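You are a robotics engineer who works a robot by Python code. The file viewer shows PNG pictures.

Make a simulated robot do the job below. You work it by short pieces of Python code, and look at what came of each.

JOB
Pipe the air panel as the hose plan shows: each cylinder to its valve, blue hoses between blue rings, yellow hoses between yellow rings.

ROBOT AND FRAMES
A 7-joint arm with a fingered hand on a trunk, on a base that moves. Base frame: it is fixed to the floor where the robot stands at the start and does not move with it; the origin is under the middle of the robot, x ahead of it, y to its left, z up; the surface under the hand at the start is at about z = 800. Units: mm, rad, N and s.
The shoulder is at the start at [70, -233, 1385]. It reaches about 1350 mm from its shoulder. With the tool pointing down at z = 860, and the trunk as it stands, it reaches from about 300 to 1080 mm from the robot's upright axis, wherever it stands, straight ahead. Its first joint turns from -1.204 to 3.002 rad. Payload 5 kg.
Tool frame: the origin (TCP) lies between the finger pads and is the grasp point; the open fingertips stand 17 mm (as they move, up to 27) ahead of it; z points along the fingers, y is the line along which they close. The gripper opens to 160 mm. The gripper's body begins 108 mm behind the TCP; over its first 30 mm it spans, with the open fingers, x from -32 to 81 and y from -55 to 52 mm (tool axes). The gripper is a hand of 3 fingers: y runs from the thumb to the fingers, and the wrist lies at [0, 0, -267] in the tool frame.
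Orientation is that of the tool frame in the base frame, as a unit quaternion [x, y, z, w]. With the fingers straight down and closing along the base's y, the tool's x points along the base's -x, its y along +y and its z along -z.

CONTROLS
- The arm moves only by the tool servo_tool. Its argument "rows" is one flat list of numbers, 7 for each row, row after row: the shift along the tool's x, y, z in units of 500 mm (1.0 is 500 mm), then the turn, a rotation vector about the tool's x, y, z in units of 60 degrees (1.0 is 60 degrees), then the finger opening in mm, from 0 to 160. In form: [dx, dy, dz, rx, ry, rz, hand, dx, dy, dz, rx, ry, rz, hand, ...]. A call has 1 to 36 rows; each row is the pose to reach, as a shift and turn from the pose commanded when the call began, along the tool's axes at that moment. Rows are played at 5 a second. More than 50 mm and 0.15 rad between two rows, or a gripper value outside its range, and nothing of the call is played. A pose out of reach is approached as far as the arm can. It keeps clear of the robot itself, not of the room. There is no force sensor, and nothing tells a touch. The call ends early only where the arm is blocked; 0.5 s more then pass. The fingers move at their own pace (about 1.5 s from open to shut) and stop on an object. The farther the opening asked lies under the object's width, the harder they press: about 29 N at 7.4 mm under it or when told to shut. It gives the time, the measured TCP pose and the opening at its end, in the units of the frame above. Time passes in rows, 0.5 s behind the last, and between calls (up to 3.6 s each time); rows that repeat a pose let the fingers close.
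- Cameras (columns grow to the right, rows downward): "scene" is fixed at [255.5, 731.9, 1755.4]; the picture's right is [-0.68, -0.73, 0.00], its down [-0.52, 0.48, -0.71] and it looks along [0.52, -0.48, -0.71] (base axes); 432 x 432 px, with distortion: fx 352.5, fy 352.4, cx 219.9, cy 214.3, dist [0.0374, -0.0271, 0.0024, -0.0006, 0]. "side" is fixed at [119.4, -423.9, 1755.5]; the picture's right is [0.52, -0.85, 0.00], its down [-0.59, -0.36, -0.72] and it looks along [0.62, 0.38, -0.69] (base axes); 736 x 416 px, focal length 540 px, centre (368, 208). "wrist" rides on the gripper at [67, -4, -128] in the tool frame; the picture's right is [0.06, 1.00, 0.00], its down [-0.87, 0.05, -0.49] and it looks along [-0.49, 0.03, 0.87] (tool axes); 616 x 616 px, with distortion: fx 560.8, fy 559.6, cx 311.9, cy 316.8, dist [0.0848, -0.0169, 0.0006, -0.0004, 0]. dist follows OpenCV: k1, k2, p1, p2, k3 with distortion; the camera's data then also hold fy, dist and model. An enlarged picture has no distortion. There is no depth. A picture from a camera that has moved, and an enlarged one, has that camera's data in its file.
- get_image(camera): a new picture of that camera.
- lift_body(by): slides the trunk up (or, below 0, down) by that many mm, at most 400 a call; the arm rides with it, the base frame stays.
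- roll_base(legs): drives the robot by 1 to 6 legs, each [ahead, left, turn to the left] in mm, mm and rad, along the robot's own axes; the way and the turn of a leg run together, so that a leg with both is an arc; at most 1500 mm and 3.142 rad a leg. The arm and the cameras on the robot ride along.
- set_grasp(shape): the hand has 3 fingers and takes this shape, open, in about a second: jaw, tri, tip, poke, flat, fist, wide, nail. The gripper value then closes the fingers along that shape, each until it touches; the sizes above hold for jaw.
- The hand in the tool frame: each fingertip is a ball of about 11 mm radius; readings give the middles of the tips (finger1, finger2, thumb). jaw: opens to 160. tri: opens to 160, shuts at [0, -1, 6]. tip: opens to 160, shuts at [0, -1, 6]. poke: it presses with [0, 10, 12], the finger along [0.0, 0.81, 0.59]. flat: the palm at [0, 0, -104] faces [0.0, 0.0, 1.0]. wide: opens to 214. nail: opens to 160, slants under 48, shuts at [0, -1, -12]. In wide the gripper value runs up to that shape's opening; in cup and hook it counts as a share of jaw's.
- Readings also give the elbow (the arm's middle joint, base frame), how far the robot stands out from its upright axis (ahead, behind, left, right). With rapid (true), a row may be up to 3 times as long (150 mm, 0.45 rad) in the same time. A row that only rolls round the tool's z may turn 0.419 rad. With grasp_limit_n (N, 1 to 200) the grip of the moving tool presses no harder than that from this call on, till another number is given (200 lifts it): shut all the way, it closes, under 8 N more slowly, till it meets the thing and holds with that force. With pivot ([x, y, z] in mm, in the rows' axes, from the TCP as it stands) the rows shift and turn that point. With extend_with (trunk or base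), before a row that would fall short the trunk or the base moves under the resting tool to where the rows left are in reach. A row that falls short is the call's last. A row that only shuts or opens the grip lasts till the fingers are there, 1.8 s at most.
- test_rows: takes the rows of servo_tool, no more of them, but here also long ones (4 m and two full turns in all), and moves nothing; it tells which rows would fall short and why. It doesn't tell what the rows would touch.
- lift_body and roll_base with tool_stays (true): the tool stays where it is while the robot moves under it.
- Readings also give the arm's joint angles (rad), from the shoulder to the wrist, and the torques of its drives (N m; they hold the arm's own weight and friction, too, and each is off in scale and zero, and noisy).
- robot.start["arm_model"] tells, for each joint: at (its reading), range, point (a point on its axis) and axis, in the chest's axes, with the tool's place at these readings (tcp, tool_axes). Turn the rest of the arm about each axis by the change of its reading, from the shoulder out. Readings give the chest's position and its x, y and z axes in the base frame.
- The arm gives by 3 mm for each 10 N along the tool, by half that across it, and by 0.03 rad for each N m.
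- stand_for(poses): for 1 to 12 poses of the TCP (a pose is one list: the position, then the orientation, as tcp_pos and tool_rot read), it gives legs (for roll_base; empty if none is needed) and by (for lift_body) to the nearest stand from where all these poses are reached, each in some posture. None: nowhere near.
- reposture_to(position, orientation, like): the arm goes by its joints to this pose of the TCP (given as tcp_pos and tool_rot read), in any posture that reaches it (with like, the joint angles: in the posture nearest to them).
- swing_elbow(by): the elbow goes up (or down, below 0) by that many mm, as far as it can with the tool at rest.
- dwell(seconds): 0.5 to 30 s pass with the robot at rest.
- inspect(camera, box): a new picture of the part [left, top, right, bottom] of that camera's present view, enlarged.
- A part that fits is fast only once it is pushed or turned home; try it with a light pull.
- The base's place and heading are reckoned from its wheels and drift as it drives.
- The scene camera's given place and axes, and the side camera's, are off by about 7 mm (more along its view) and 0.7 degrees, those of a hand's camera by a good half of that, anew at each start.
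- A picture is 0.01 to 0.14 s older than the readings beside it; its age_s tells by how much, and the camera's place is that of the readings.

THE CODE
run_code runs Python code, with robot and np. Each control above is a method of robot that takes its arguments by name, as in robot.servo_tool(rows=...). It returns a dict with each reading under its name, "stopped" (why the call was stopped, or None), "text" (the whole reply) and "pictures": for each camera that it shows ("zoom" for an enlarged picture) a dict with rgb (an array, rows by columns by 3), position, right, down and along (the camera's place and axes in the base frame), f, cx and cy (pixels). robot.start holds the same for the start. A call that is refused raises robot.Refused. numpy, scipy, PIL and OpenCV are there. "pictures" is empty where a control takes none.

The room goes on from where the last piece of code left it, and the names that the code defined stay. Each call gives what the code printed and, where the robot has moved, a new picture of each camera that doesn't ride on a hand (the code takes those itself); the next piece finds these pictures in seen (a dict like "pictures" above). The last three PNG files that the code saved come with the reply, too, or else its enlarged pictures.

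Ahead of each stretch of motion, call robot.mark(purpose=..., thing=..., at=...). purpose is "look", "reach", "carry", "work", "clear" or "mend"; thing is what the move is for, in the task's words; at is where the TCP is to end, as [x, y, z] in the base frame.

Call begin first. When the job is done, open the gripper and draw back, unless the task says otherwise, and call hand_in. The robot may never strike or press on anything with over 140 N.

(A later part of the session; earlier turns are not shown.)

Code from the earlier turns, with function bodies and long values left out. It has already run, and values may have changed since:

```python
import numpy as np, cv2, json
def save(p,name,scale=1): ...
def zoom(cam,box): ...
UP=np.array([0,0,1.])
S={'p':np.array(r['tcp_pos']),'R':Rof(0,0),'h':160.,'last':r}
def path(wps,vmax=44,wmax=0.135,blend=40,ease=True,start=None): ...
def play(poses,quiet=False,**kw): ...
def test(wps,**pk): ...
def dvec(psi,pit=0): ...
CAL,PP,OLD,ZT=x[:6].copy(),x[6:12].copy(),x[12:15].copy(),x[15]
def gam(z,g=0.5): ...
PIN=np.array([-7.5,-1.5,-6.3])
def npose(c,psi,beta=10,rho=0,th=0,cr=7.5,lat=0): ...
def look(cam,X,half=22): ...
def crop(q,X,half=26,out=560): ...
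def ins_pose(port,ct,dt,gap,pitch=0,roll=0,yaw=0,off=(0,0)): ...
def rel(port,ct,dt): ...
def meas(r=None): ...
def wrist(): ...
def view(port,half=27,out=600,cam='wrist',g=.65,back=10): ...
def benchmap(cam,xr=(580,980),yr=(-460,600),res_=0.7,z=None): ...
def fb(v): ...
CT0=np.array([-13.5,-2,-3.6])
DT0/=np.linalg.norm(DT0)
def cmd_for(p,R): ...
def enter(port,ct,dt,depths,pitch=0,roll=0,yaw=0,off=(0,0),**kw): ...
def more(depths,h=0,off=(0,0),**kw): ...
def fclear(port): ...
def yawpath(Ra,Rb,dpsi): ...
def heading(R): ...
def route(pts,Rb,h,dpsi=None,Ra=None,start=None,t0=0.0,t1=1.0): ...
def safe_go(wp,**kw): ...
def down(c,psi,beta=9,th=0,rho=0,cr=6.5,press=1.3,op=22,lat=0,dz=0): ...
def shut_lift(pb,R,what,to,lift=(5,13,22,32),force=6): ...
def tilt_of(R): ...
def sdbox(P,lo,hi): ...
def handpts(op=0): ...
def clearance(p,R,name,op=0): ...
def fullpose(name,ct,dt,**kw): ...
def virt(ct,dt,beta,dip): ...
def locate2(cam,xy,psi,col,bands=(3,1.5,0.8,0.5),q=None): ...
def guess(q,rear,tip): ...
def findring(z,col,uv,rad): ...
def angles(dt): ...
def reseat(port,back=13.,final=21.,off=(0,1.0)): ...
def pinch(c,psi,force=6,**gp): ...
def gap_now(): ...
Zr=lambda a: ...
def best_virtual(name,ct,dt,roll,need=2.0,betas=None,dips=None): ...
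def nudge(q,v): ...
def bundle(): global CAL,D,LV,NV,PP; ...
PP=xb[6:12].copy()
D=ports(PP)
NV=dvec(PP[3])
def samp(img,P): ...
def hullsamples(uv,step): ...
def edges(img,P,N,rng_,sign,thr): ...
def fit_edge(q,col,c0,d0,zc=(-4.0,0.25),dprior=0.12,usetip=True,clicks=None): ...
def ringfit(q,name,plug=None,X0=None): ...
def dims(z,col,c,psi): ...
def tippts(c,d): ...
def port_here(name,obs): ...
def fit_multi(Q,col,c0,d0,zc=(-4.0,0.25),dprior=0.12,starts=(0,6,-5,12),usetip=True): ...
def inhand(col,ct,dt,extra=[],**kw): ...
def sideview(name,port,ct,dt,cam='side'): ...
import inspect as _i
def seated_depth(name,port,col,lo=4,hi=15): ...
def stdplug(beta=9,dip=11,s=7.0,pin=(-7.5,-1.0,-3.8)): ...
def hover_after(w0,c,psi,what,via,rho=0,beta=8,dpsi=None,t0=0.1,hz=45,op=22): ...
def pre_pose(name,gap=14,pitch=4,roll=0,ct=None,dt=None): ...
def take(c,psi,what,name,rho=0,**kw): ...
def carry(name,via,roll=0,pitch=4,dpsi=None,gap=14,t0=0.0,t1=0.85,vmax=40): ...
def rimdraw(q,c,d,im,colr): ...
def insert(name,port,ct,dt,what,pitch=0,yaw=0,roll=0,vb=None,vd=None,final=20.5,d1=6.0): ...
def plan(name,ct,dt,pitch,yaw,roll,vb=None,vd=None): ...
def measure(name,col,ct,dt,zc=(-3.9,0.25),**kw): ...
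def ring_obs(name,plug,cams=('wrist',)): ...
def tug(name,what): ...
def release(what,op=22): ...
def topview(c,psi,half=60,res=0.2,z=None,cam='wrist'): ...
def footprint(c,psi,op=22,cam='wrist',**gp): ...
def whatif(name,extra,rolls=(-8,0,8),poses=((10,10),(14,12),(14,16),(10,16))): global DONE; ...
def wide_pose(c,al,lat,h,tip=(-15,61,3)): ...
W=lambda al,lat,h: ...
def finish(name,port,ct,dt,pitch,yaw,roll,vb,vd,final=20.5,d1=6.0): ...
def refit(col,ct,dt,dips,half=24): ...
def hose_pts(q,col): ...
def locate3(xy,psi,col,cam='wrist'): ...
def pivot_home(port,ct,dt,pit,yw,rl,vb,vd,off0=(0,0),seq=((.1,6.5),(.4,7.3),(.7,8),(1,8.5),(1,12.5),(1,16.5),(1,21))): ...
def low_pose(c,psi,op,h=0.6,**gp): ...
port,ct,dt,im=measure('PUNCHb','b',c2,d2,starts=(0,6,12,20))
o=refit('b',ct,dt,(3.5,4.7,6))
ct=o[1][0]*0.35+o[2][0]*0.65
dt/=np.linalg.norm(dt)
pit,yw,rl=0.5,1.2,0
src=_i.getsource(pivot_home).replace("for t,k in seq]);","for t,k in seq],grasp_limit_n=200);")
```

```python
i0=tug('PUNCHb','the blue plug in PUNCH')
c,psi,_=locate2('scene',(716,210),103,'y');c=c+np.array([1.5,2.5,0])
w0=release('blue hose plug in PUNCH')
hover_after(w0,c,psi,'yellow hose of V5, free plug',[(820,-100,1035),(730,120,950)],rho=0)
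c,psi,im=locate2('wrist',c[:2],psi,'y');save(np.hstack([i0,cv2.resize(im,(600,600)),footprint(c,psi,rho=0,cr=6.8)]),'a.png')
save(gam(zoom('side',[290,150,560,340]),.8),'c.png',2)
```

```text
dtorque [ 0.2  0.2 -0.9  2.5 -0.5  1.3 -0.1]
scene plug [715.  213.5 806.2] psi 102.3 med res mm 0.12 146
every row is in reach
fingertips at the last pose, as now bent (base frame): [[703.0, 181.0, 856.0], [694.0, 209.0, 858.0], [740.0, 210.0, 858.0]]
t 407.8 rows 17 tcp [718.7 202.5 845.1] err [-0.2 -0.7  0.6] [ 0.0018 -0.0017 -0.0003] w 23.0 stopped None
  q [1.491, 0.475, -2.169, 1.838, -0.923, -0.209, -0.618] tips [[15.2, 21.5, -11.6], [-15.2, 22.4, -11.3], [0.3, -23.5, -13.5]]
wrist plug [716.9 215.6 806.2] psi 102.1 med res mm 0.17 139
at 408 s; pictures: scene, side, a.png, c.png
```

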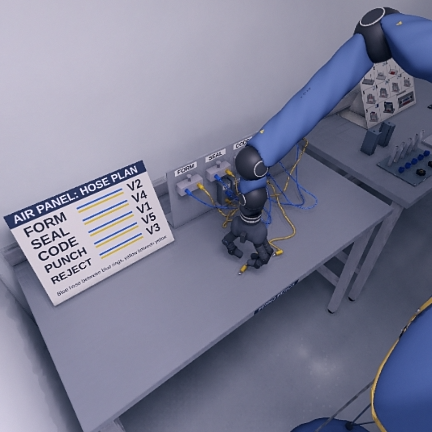

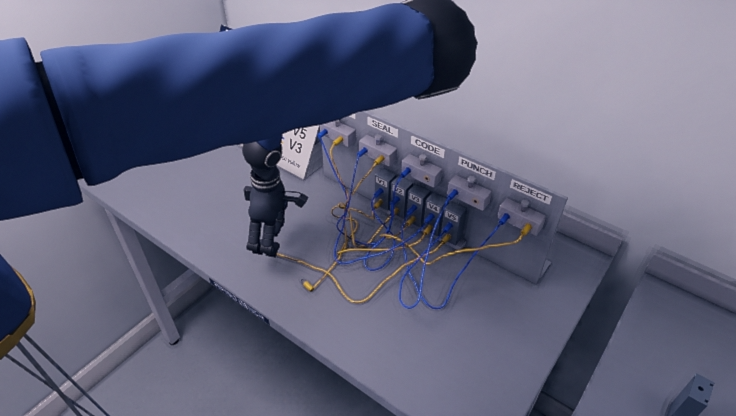

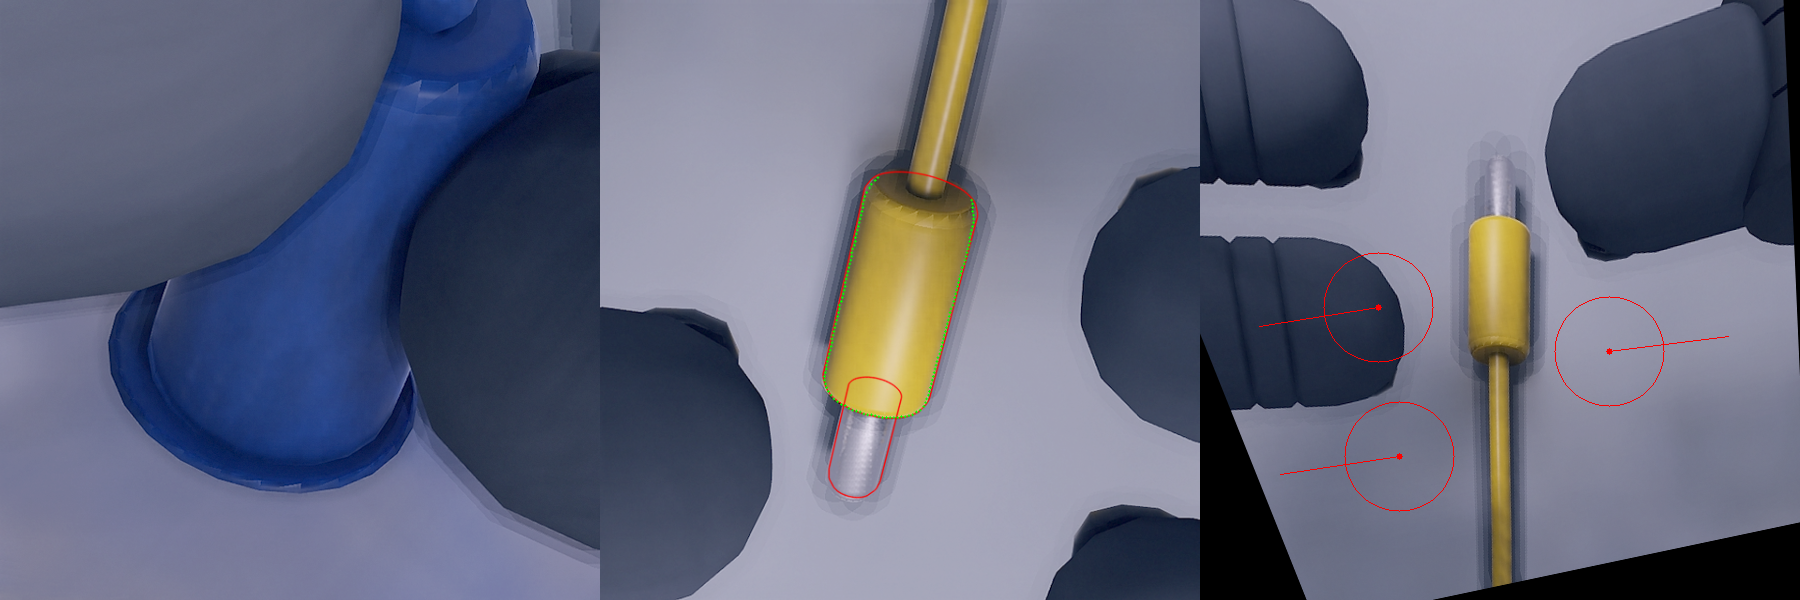

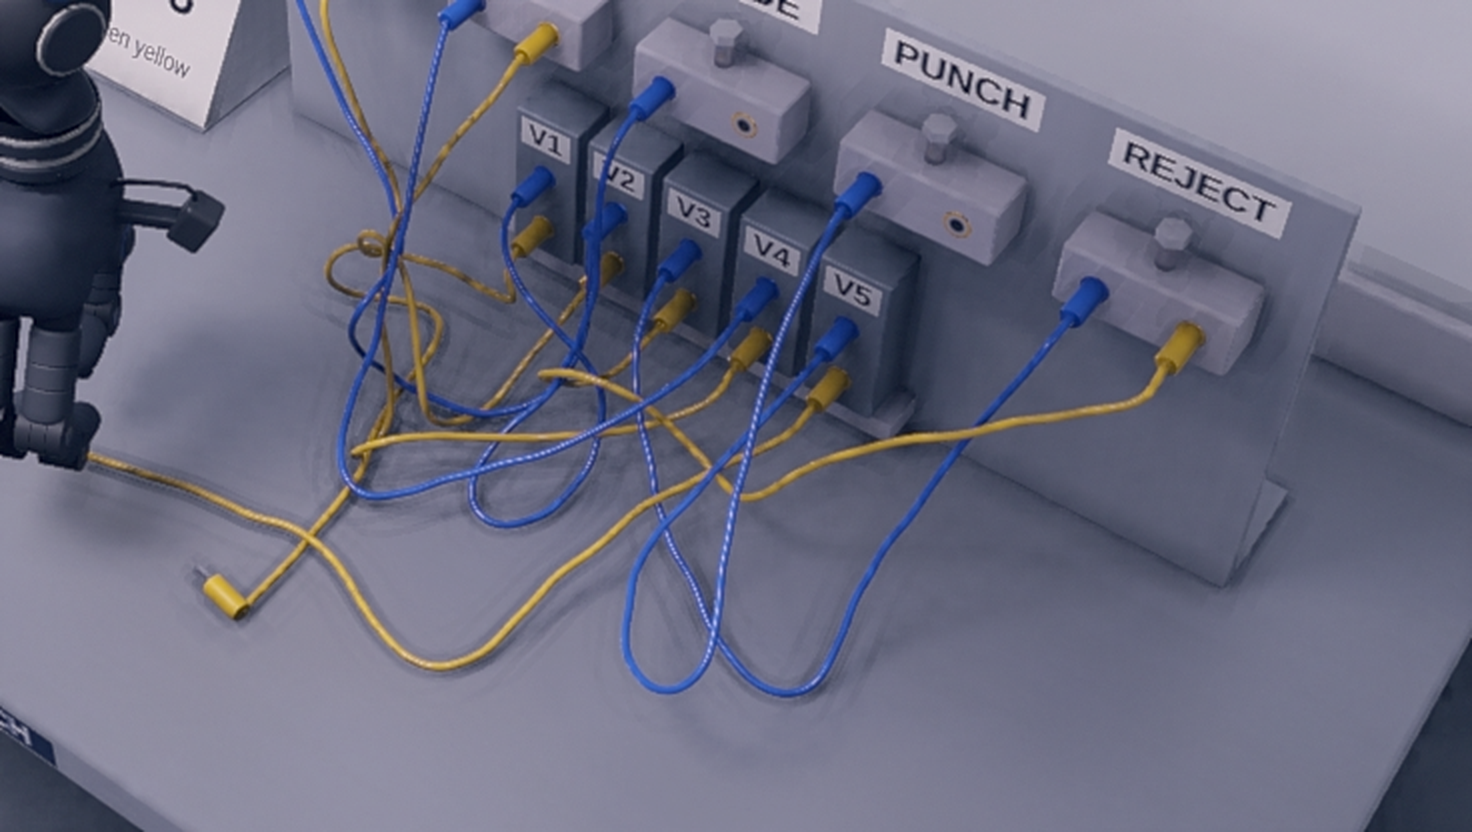

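```python
print(clearance(*ins_pose(D['PUNCHy'],CT0,DT0,-15,pitch=0,roll=7),'PUNCHy'))
take(c,psi,'yellow hose plug to PUNCH yellow port','PUNCHy',rho=0,cr=6.8)
carry('PUNCHy',[(695,140,930),(685,-50,1010),(765,-180,1030)],roll=7,pitch=0,t1=0.8)
save(gam(wrist(),.7),'b.png')
port,ct,dt,im=measure('PUNCHy','y',CT0,DT0);save(im,'a.png')
```

```text
{'thumb': (8.3, 13.0), 'front': (0.3, 7.4), 'rear': (28.7, 18.7), 'palm': (46.7, 89.5), 'box': (57.8, 99.0), 'wrist': (81.5, 99.0)}
t 410.6 rows 7 tcp [717.8 202.7 801. ] err [-1.   1.2  1.4] [ 0.0018 -0.0017  0.0035] w 0.6 stopped None
  q [1.428, 0.461, -2.18, 1.777, -0.883, -0.234, -0.661] tips [[15.9, 5.9, -11.9], [-14.5, 11.1, -10.6], [0.6, -15.0, -13.4]]
pinch gap 26.1
gap after lift 26.1
every row is in reach
fingertips at the last pose, as now bent (base frame): [[871.0, -172.0, 992.0], [901.0, -165.0, 995.0], [887.0, -192.0, 993.0]]
t 416.2 rows 19 tcp [ 887.7 -174.1  980.8] err [-0.4  1.1 -0.3] [0.0021 0.0021 0.0019] w 0.0 stopped None
  q [1.532, 1.011, -1.897, 1.557, -1.052, 0.03, 0.501] tips [[15.3, 1.8, -12.1], [-14.8, 10.7, -9.5], [0.0, -13.0, -12.9]]
gap 23.7
in hand c [-12.46  -2.23  -3.57] beta 9.5 dip 3.3 tip [-37.57  -6.43  -2.11] z@pinch -3.86 inliers [96, 98, 99, 97] dips [np.float64(3.3), np.float64(3.3), np.float64(3.3), np.float64(3.2)]
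in hand c [-12.43  -2.21  -3.61] beta 9.6 dip 2.9 tip [-37.54  -6.43  -2.31] z@pinch -3.86 inliers [106] dips [np.float64(2.9)]
in hand c [-12.45  -2.2   -3.59] beta 9.5 dip 3.0 tip [-37.56  -6.42  -2.25] z@pinch -3.86 inliers [108] dips [np.float64(3.0)]
in hand c [-12.41  -2.2   -3.62] beta 9.6 dip 2.8 tip [-37.52  -6.45  -2.39] z@pinch -3.86 inliers [105] dips [np.float64(2.8)]
  rings [('PUNCHy', 180, [0.58, 1.95])] rejected []
port shift [0.69 0.75 1.35] ct [-12.43  -2.21  -3.61] angles [9.6 2.9]
tip vs port: depth -15.6 left -1.10 up 0.37 | yaw -1.8 pitch 2.3
at 416 s; pictures: scene, side, b.png, a.png
```

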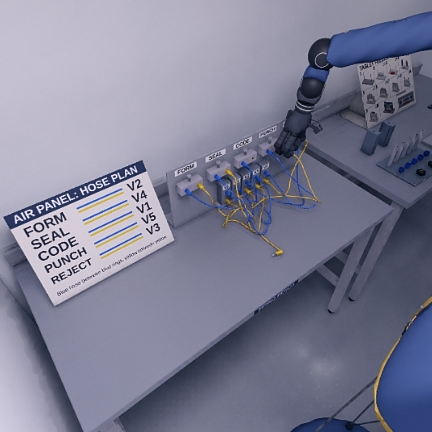

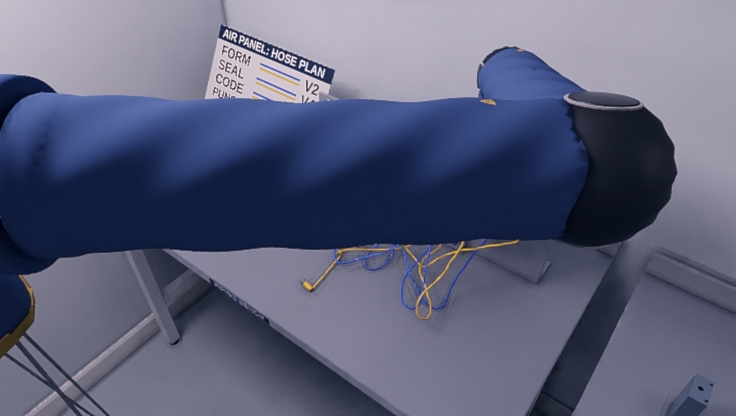

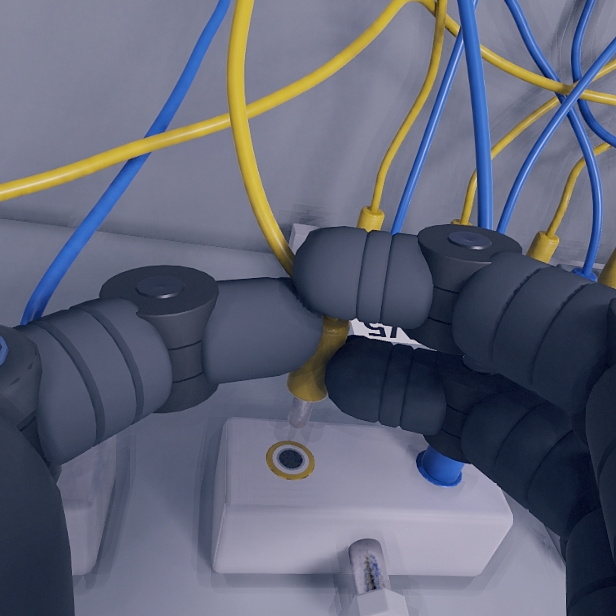

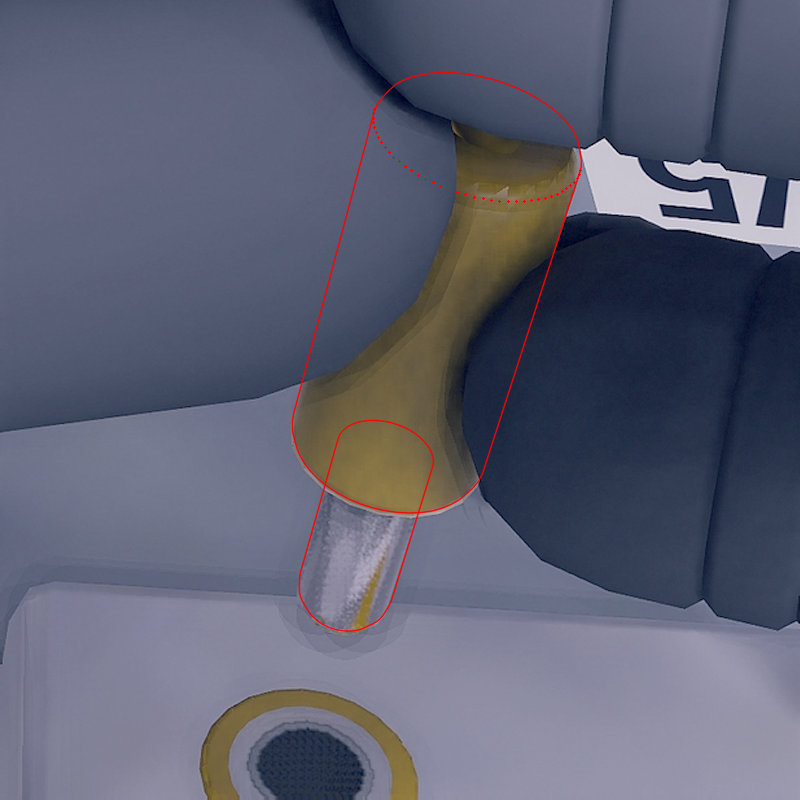

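```python
plan('PUNCHy',ct,dt,2.3,0,7,13,8)
insert('PUNCHy',port,ct,dt,'yellow hose plug into PUNCH yellow port',pitch=2.3,yaw=0,roll=7,vb=13,vd=8,d1=5.5,final=21.5)
```

```text
entry {'thumb': (14.3, 12.9), 'front': (8.6, 6.2), 'rear': (36.6, 24.0), 'palm': (50.9, 90.7), 'box': (60.6, 99.0), 'wrist': (85.2, 99.0)}
home  {'thumb': (4.4, 12.7), 'front': (0.8, 7.9), 'rear': (27.8, 20.7), 'palm': (47.1, 87.2), 'box': (61.0, 99.0), 'wrist': (84.2, 99.0)}
t 417.4 rows 4 tcp [ 907.1 -176.9  980.2] err [-1.9  0.3 -0.6] [-0.0016  0.0029  0.0006] w 0.0 stopped None
  q [1.532, 0.976, -1.897, 1.497, -1.059, 0.047, 0.456] tips [[15.3, 1.8, -12.1], [-14.8, 10.7, -9.5], [0.0, -13.0, -12.9]]
  dtorque [ 3.7 -2.2  3.9 -1.   0.8 -0.8 -0.1]
tip vs port: depth 3.6 left -0.89 up -1.24 | yaw -0.2 pitch 2.4
t 418.5 rows 4 tcp [ 918.6 -178.5  981.4] err [-6.6  0.3 -0.6] [ 0.0017  0.0103 -0.0001] w 0.0 stopped None
  q [1.522, 0.986, -1.89, 1.491, -1.009, 0.044, 0.389] tips [[15.3, 1.8, -12.1], [-14.8, 10.7, -9.5], [0.0, -12.7, -11.9]]
  dtorque [ 8.4 -2.2 11.4 -6.   3.5 -2.9 -0.3]
tip vs port: depth 15.6 left -0.65 up -2.98 | yaw -0.2 pitch -0.2
front finger to face 0.3
at 419 s; pictures: scene, side, a.png
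```

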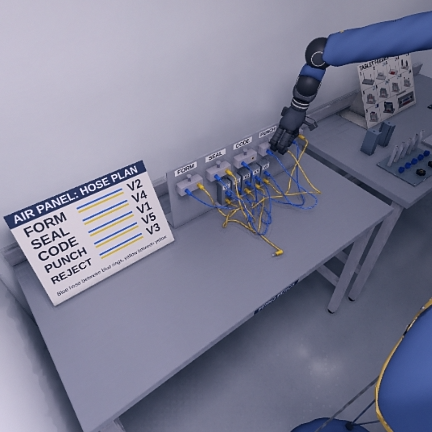

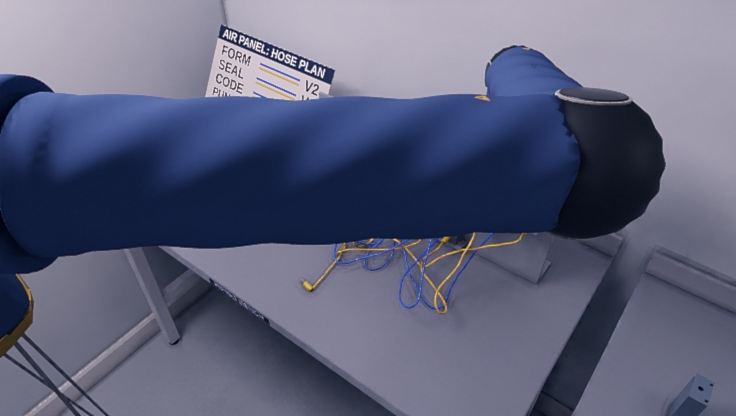

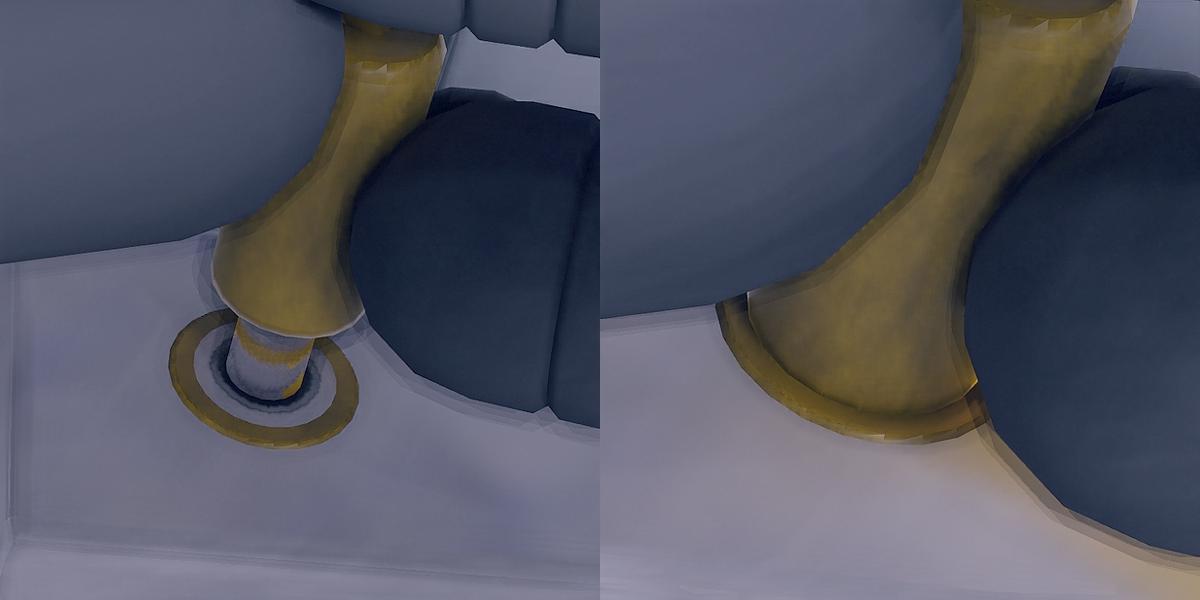

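```python
i0=tug('PUNCHy','the yellow plug in PUNCH')
c,psi,im=locate2('side',(683,73),70,'y');c2_,psi2_,im2=locate2('scene',(683,73),70,'y')
save(np.hstack([i0,cv2.resize(im,(600,600))]),'a.png')
save(benchmap('scene',xr=(620,960),yr=(-120,220),res_=0.3),'b.png')
save(gam(zoom('scene',[200,175,290,265]),.8),'c.png',2)
```

```text
dtorque [ 1.  -0.1 -0.1  2.2 -1.3  0.9 -0.2]
side plug [681.   75.8 806.2] psi 74.7 med res mm 0.15 141
scene plug [680.3  75.6 806.2] psi 74.5 med res mm 0.07 136
at 419 s; pictures: scene, side, a.png, b.png, c.png
```

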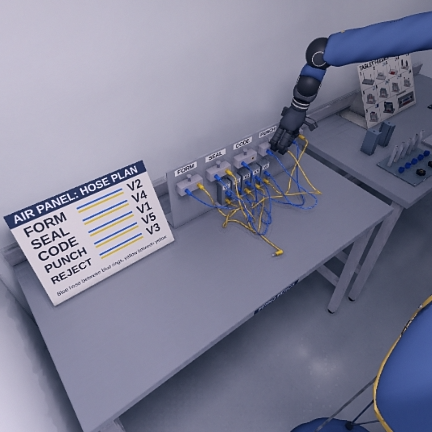

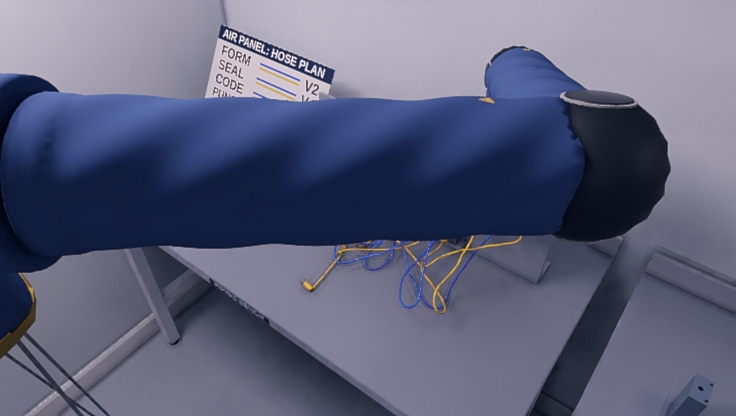

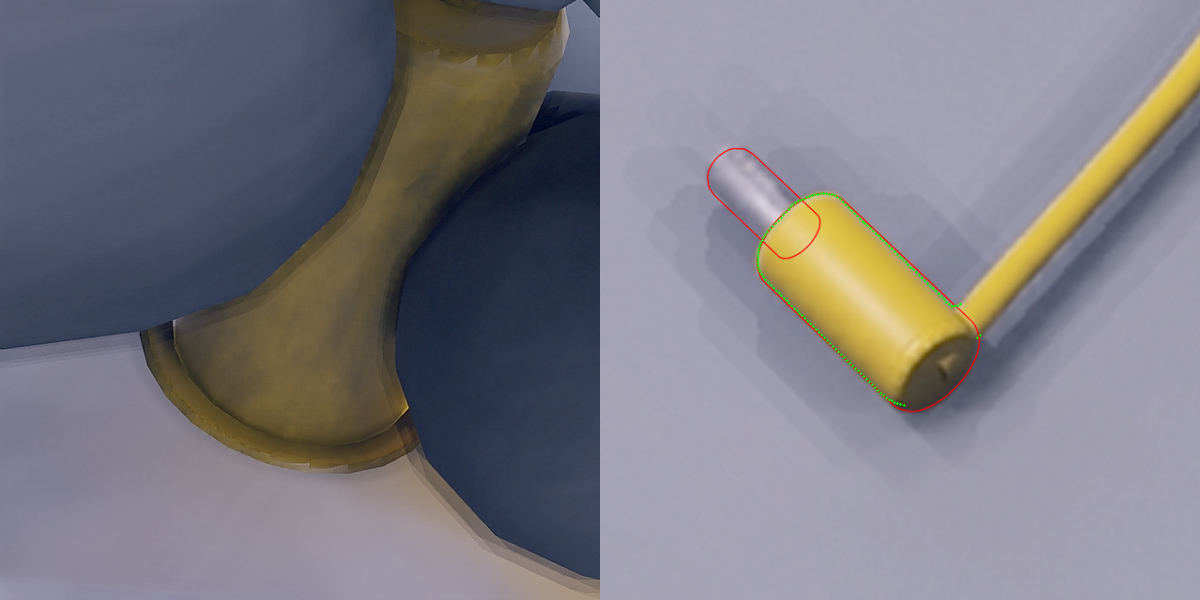

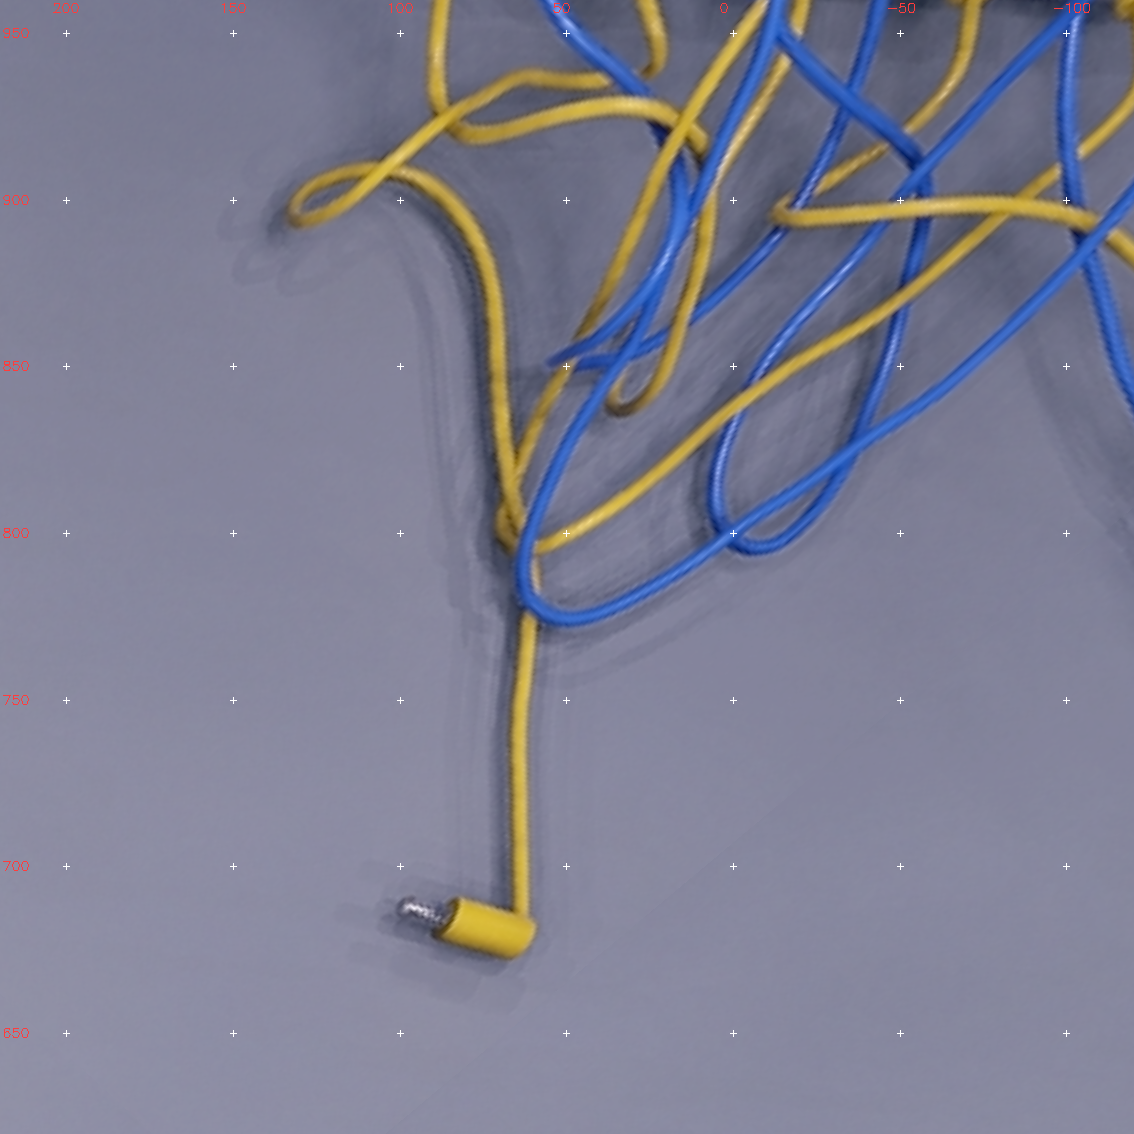

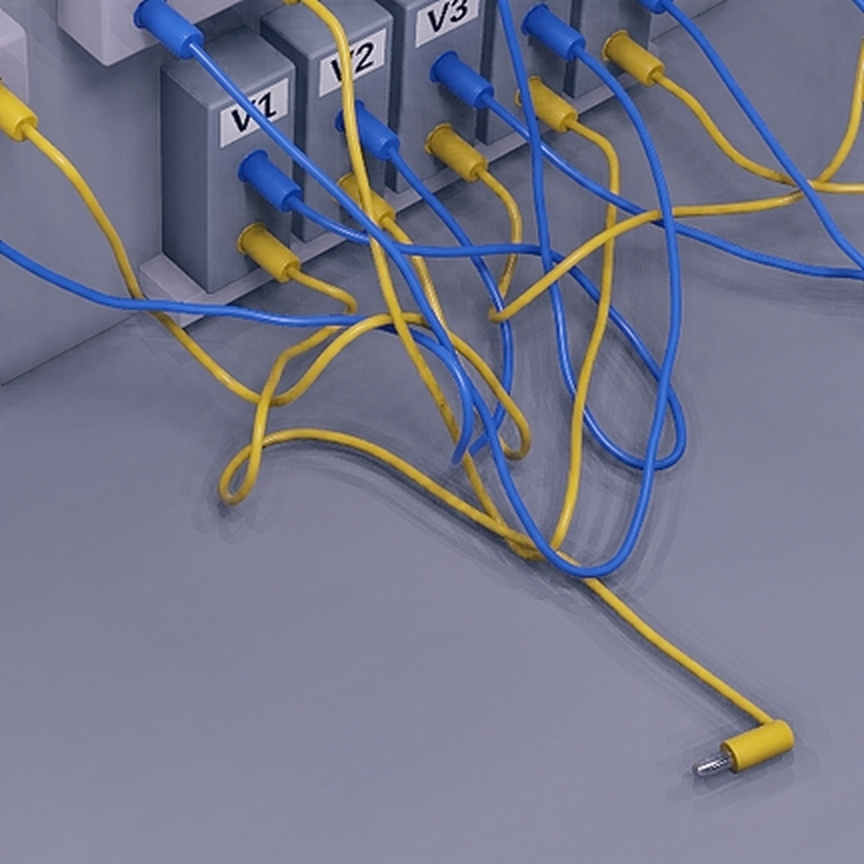

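```python
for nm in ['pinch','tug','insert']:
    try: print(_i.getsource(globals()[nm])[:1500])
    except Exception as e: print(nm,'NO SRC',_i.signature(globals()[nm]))
a=benchmap('side',xr=(600,980),yr=(-120,260),res_=0.45);b=benchmap('scene',xr=(600,980),yr=(-120,260),res_=0.45)
save(np.hstack([a,b]),'a.png')
X=np.array([690,72,ZT+5.])
save(np.hstack([gam(crop(look('side',X,half=50),X,half=50,out=700),.7),gam(crop(look('scene',X,half=50),X,half=50,out=700),.7)]),'b.png')
```

```text
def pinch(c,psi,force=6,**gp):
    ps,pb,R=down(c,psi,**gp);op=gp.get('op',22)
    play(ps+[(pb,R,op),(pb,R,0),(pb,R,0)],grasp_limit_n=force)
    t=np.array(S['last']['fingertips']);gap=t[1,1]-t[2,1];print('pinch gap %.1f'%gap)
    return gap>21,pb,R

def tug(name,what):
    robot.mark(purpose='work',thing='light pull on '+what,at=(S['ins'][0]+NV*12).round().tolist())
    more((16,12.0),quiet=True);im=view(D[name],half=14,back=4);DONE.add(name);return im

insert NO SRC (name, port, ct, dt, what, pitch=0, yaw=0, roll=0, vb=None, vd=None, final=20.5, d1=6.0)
at 419 s; pictures: a.png, b.png
```

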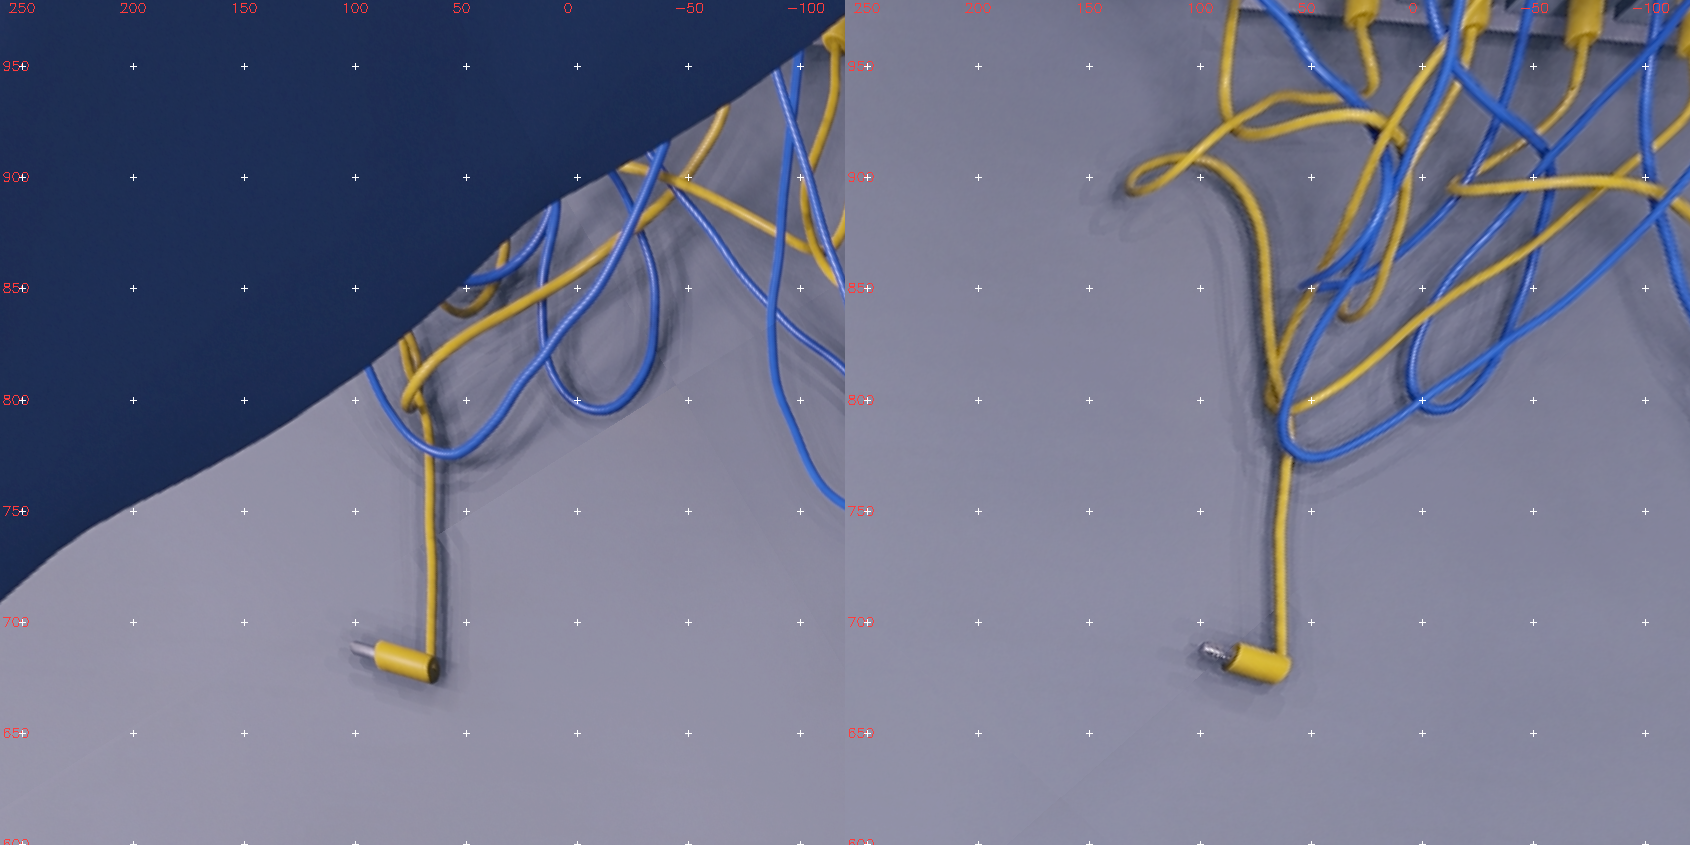

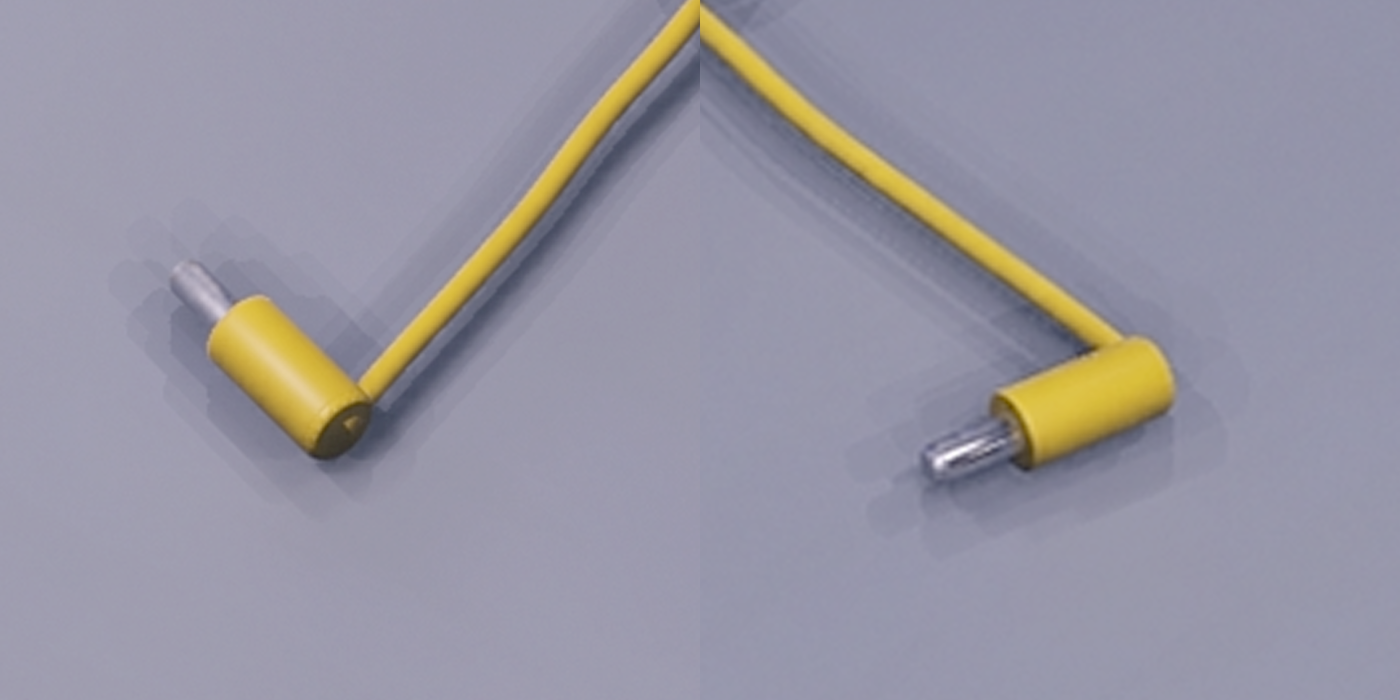

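```python
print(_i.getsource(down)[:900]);print(PIN,PP)
c_old,psi_old=c.copy(),psi
Rr=c-dvec(np.radians(psi))*12.25+np.array([1.5,2.5,0])
HH=150;OP=30
f=dvec(np.radians(HH));l=np.cross(UP,f)
th0=Rr+32*dvec(np.radians(35));cen=th0+l*(OP/2+11.5);cv_=cen+f*(12.25-6.5)
print(Rr,th0,cen)
# dry test before letting go
p0,R0=S['ins'];pg,RG=npose(cv_,HH,beta=8,th=3,rho=0,cr=6.5)
st=(p0+NV*13-R0[:,2]*26-NV*6,R0,22)
wp=route([(820,-150,1035),(700,10,955)]+[pg+UP*40],RG,OP,start=st[0],Ra=st[1],t0=0.1)
print(heading(R0),heading(RG));t=test([st]+wp+[(pg,RG,OP)]);print(t['text'])
```

```text
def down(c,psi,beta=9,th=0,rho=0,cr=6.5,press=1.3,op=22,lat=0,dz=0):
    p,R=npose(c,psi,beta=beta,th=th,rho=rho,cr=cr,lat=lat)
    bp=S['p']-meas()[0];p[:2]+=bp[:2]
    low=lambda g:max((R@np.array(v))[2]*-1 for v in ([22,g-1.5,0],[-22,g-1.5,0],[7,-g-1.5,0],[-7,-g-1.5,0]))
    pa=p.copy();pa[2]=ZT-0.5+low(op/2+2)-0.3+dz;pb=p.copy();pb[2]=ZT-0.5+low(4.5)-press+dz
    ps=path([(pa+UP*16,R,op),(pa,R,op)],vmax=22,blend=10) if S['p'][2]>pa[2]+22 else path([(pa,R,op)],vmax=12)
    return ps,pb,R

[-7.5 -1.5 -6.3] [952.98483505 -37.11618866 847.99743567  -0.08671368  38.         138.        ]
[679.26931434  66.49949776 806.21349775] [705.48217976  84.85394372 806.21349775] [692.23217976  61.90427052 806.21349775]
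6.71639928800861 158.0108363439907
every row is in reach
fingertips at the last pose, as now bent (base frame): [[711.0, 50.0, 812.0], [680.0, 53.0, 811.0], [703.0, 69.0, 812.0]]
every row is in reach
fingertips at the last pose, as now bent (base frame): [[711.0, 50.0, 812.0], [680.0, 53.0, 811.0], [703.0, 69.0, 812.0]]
at 419 s; pictures: scene, side
```

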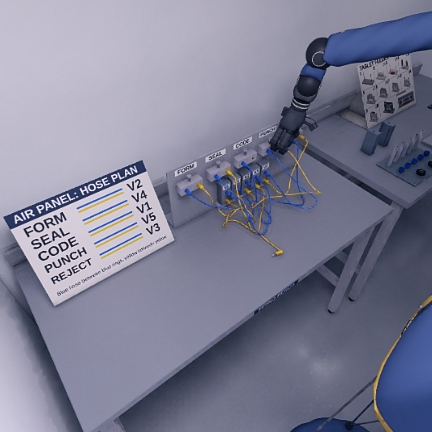

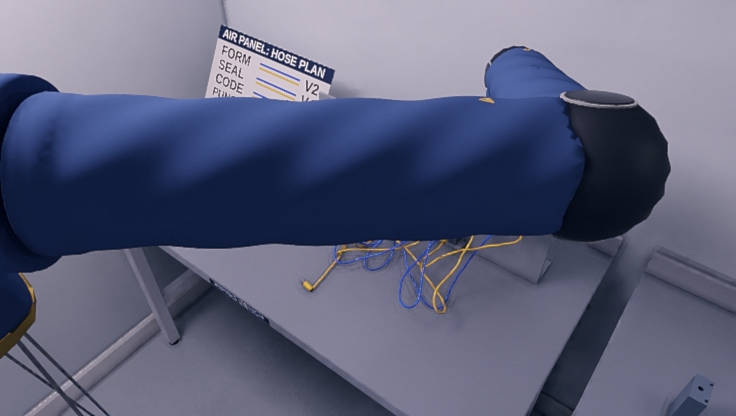

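```python
TH=lambda op:np.array([0,-op/2-11.5,-12.5])
ph=th0-RG@TH(OP);ph[2]=pg[2]
w0=release('yellow hose plug in PUNCH')
wp=route([(820,-150,1035),(700,10,955),ph+UP*40],RG,OP,start=w0[-1][0],Ra=w0[-1][1],t0=0.1)
t=test(w0+wp)
if 'fall short' in t['text']: raise RuntimeError('reach')
robot.mark(purpose='reach',thing='free plug of the yellow hose from V1',at=ph.round().tolist())
r=play(path(w0+wp))
c,psi,ov=locate2('wrist',c_old[:2]+[1.5,2.5],psi_old,'y')
im,topx=topview(c,90,half=70);im=im.copy()
Rr=c-dvec(np.radians(psi))*12.25
for a_ in (35,75,114):
    P=Rr+(32 if a_==35 else 27)*dvec(np.radians(a_));cv2.circle(im,topx(P),55,(255,0,0),1)
save(np.hstack([cv2.resize(ov,(700,700)),im]),'a.png');save(gam(wrist(),.7),'b.png')
```

```text
every row is in reach
fingertips at the last pose, as now bent (base frame): [[700.0, 33.0, 851.0], [673.0, 45.0, 853.0], [704.0, 82.0, 853.0]]
t 425.5 rows 22 tcp [694.3  61.1 840.3] err [-0.7  0.5  0.8] [ 0.0027 -0.002   0.0013] w 29.5 stopped None
  q [1.492, 0.702, -2.204, 1.887, -0.92, -0.209, -1.639] tips [[14.9, 26.2, -12.0], [-14.1, 24.7, -12.0], [0.1, -27.3, -12.8]]
wrist plug [681.8  79.8 806.2] psi 73.8 med res mm 0.03 232
at 426 s; pictures: scene, side, a.png, b.png
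```

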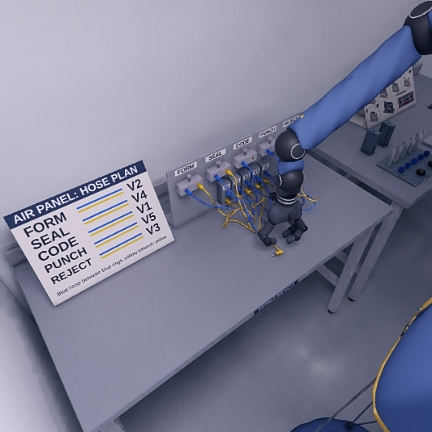

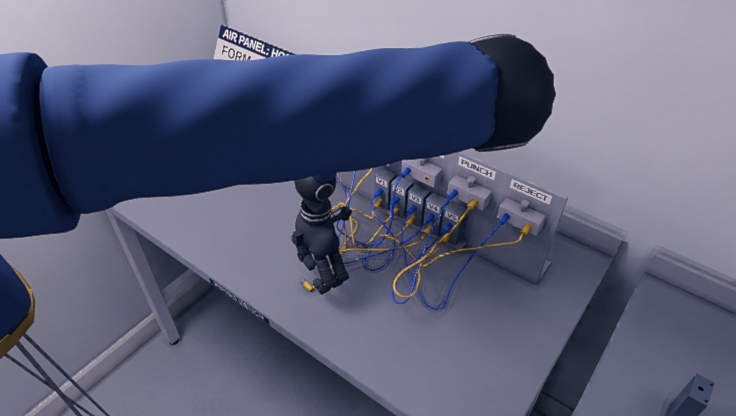

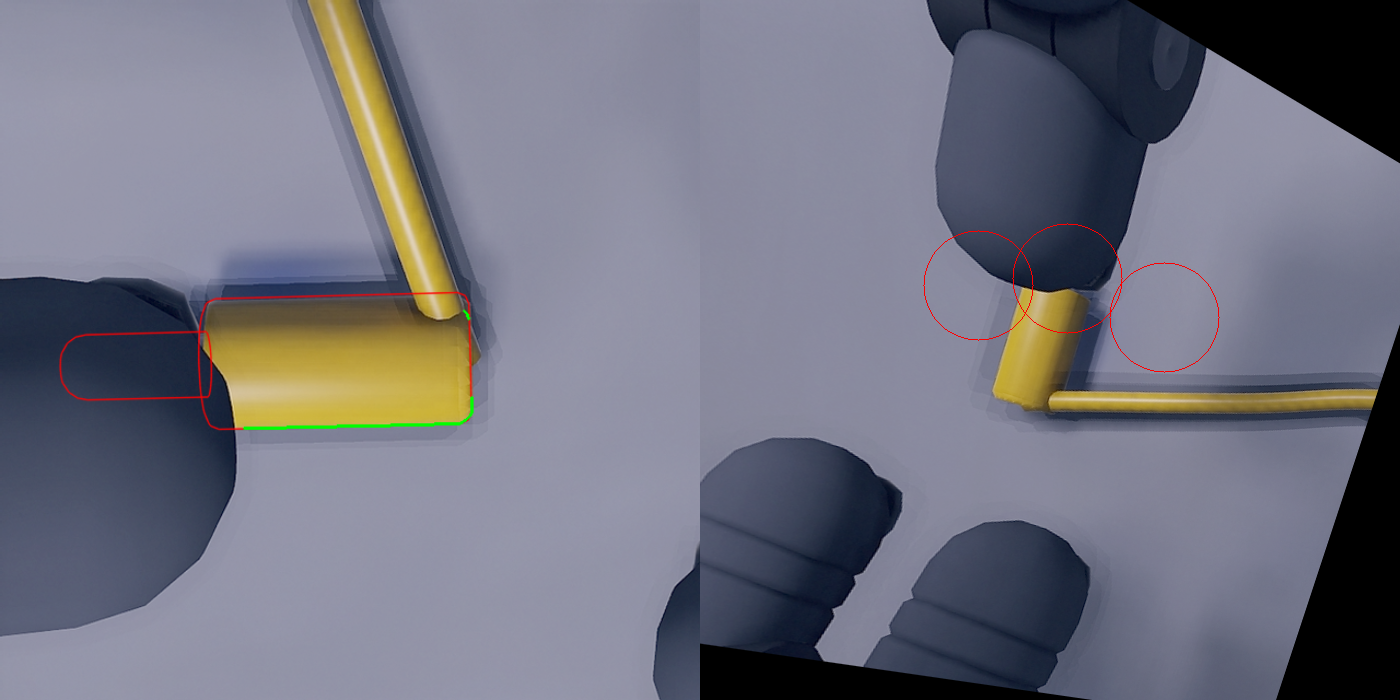

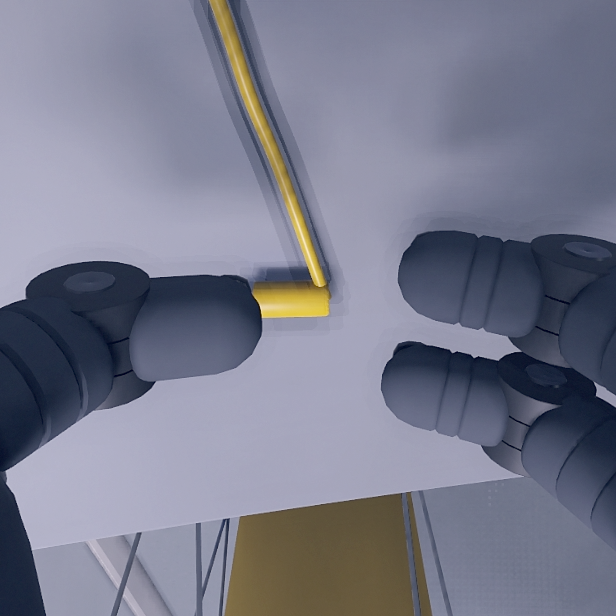

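```python
bp=S['p']-meas()[0];bp[2]=0
zl=low_pose(c,HH,OP,h=1.0)[0][2];print(zl)
def hp(rad,a_,z):
    P=Rr+rad*dvec(np.radians(a_));p=P-RG@TH(OP)+bp;p[2]=z;return p
pl=hp(32,35,zl)
robot.mark(purpose='reach',thing='free plug of the yellow hose from V1',at=pl.round().tolist())
ps=path([(pl+UP*16,RG,OP),(pl,RG,OP)],vmax=20,blend=10)
play(ps,quiet=True)
robot.mark(purpose='work',thing='swing the yellow plug in line with its hose',at=hp(27,116,zl).round().tolist())
r=play([(hp(rad,a_,zl),RG,OP) for rad,a_ in ((29.5,44),(27.5,56),(27,69),(27,82),(27,95),(27,107),(27,116))])
save(gam(wrist(),.7),'b.png')
im,topx=topview(c,90,half=70);save(im,'a.png')
```

```text
801.666581772185
t 428.3 rows 7 tcp [657.3  64.9 801.5] err [ 0.4 -0.6 -0.2] [ 0.001   0.0003 -0.0026] w 29.5 stopped None
  q [1.377, 0.721, -2.15, 1.894, -0.923, -0.3, -1.655] tips [[14.9, 26.2, -12.0], [-14.1, 24.7, -12.0], [0.1, -27.3, -12.8]]
at 429 s; pictures: scene, side, b.png, a.png
```

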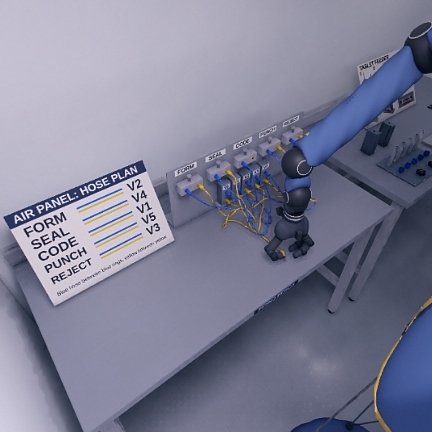

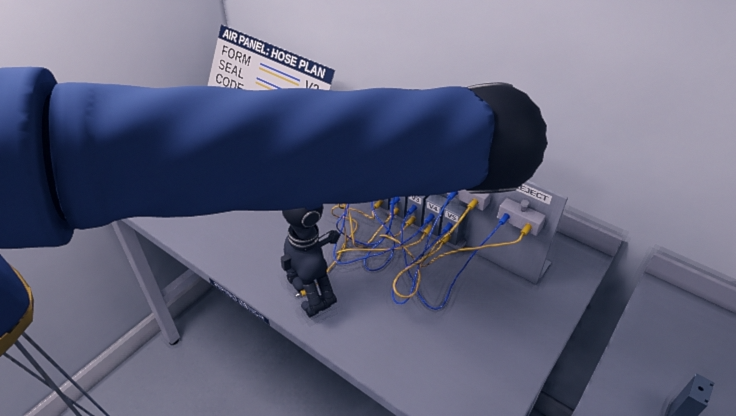

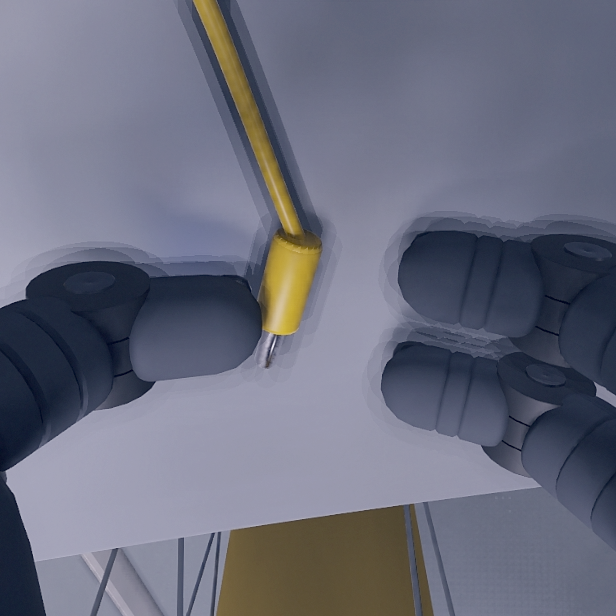

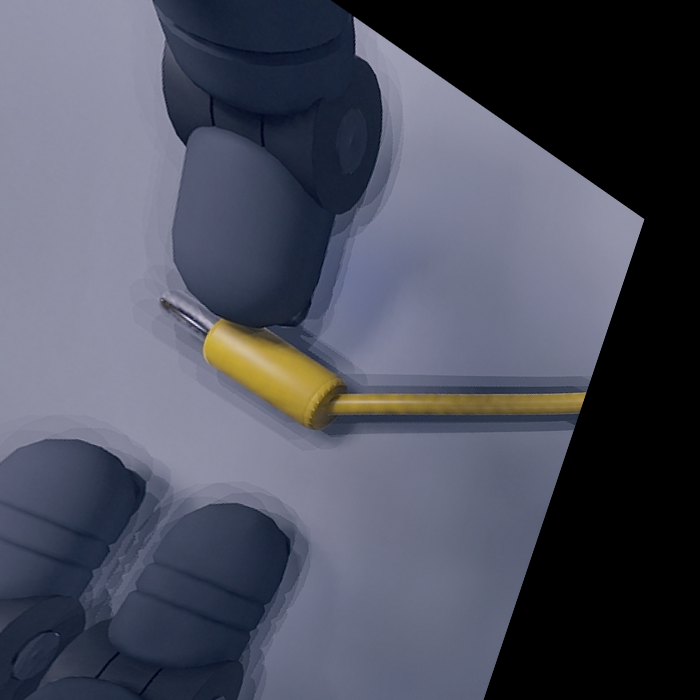

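```python
c,psi,ov=locate2('wrist',Rr[:2]+12.25*dvec(np.radians(148))[:2]+[-1,0],148,'y')
save(np.hstack([cv2.resize(ov,(600,600)),footprint(c,psi,op=22,cr=7.0)]),'a.png')
pg,RG2=npose(c,psi,beta=8,th=3,rho=0,cr=7.0);print(pg,S['p'],heading(RG2))
p,R=pre_pose('CODEy',14,0,7);print(p,heading(R))
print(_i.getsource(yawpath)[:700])
```

```text
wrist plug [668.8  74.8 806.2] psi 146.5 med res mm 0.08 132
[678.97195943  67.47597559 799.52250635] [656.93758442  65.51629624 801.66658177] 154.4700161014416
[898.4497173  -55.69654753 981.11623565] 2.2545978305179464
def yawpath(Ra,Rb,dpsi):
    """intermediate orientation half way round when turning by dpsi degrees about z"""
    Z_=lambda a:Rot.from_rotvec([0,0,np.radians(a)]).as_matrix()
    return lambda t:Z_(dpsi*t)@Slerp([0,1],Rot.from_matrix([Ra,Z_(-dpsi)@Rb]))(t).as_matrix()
at 429 s; pictures: a.png
```

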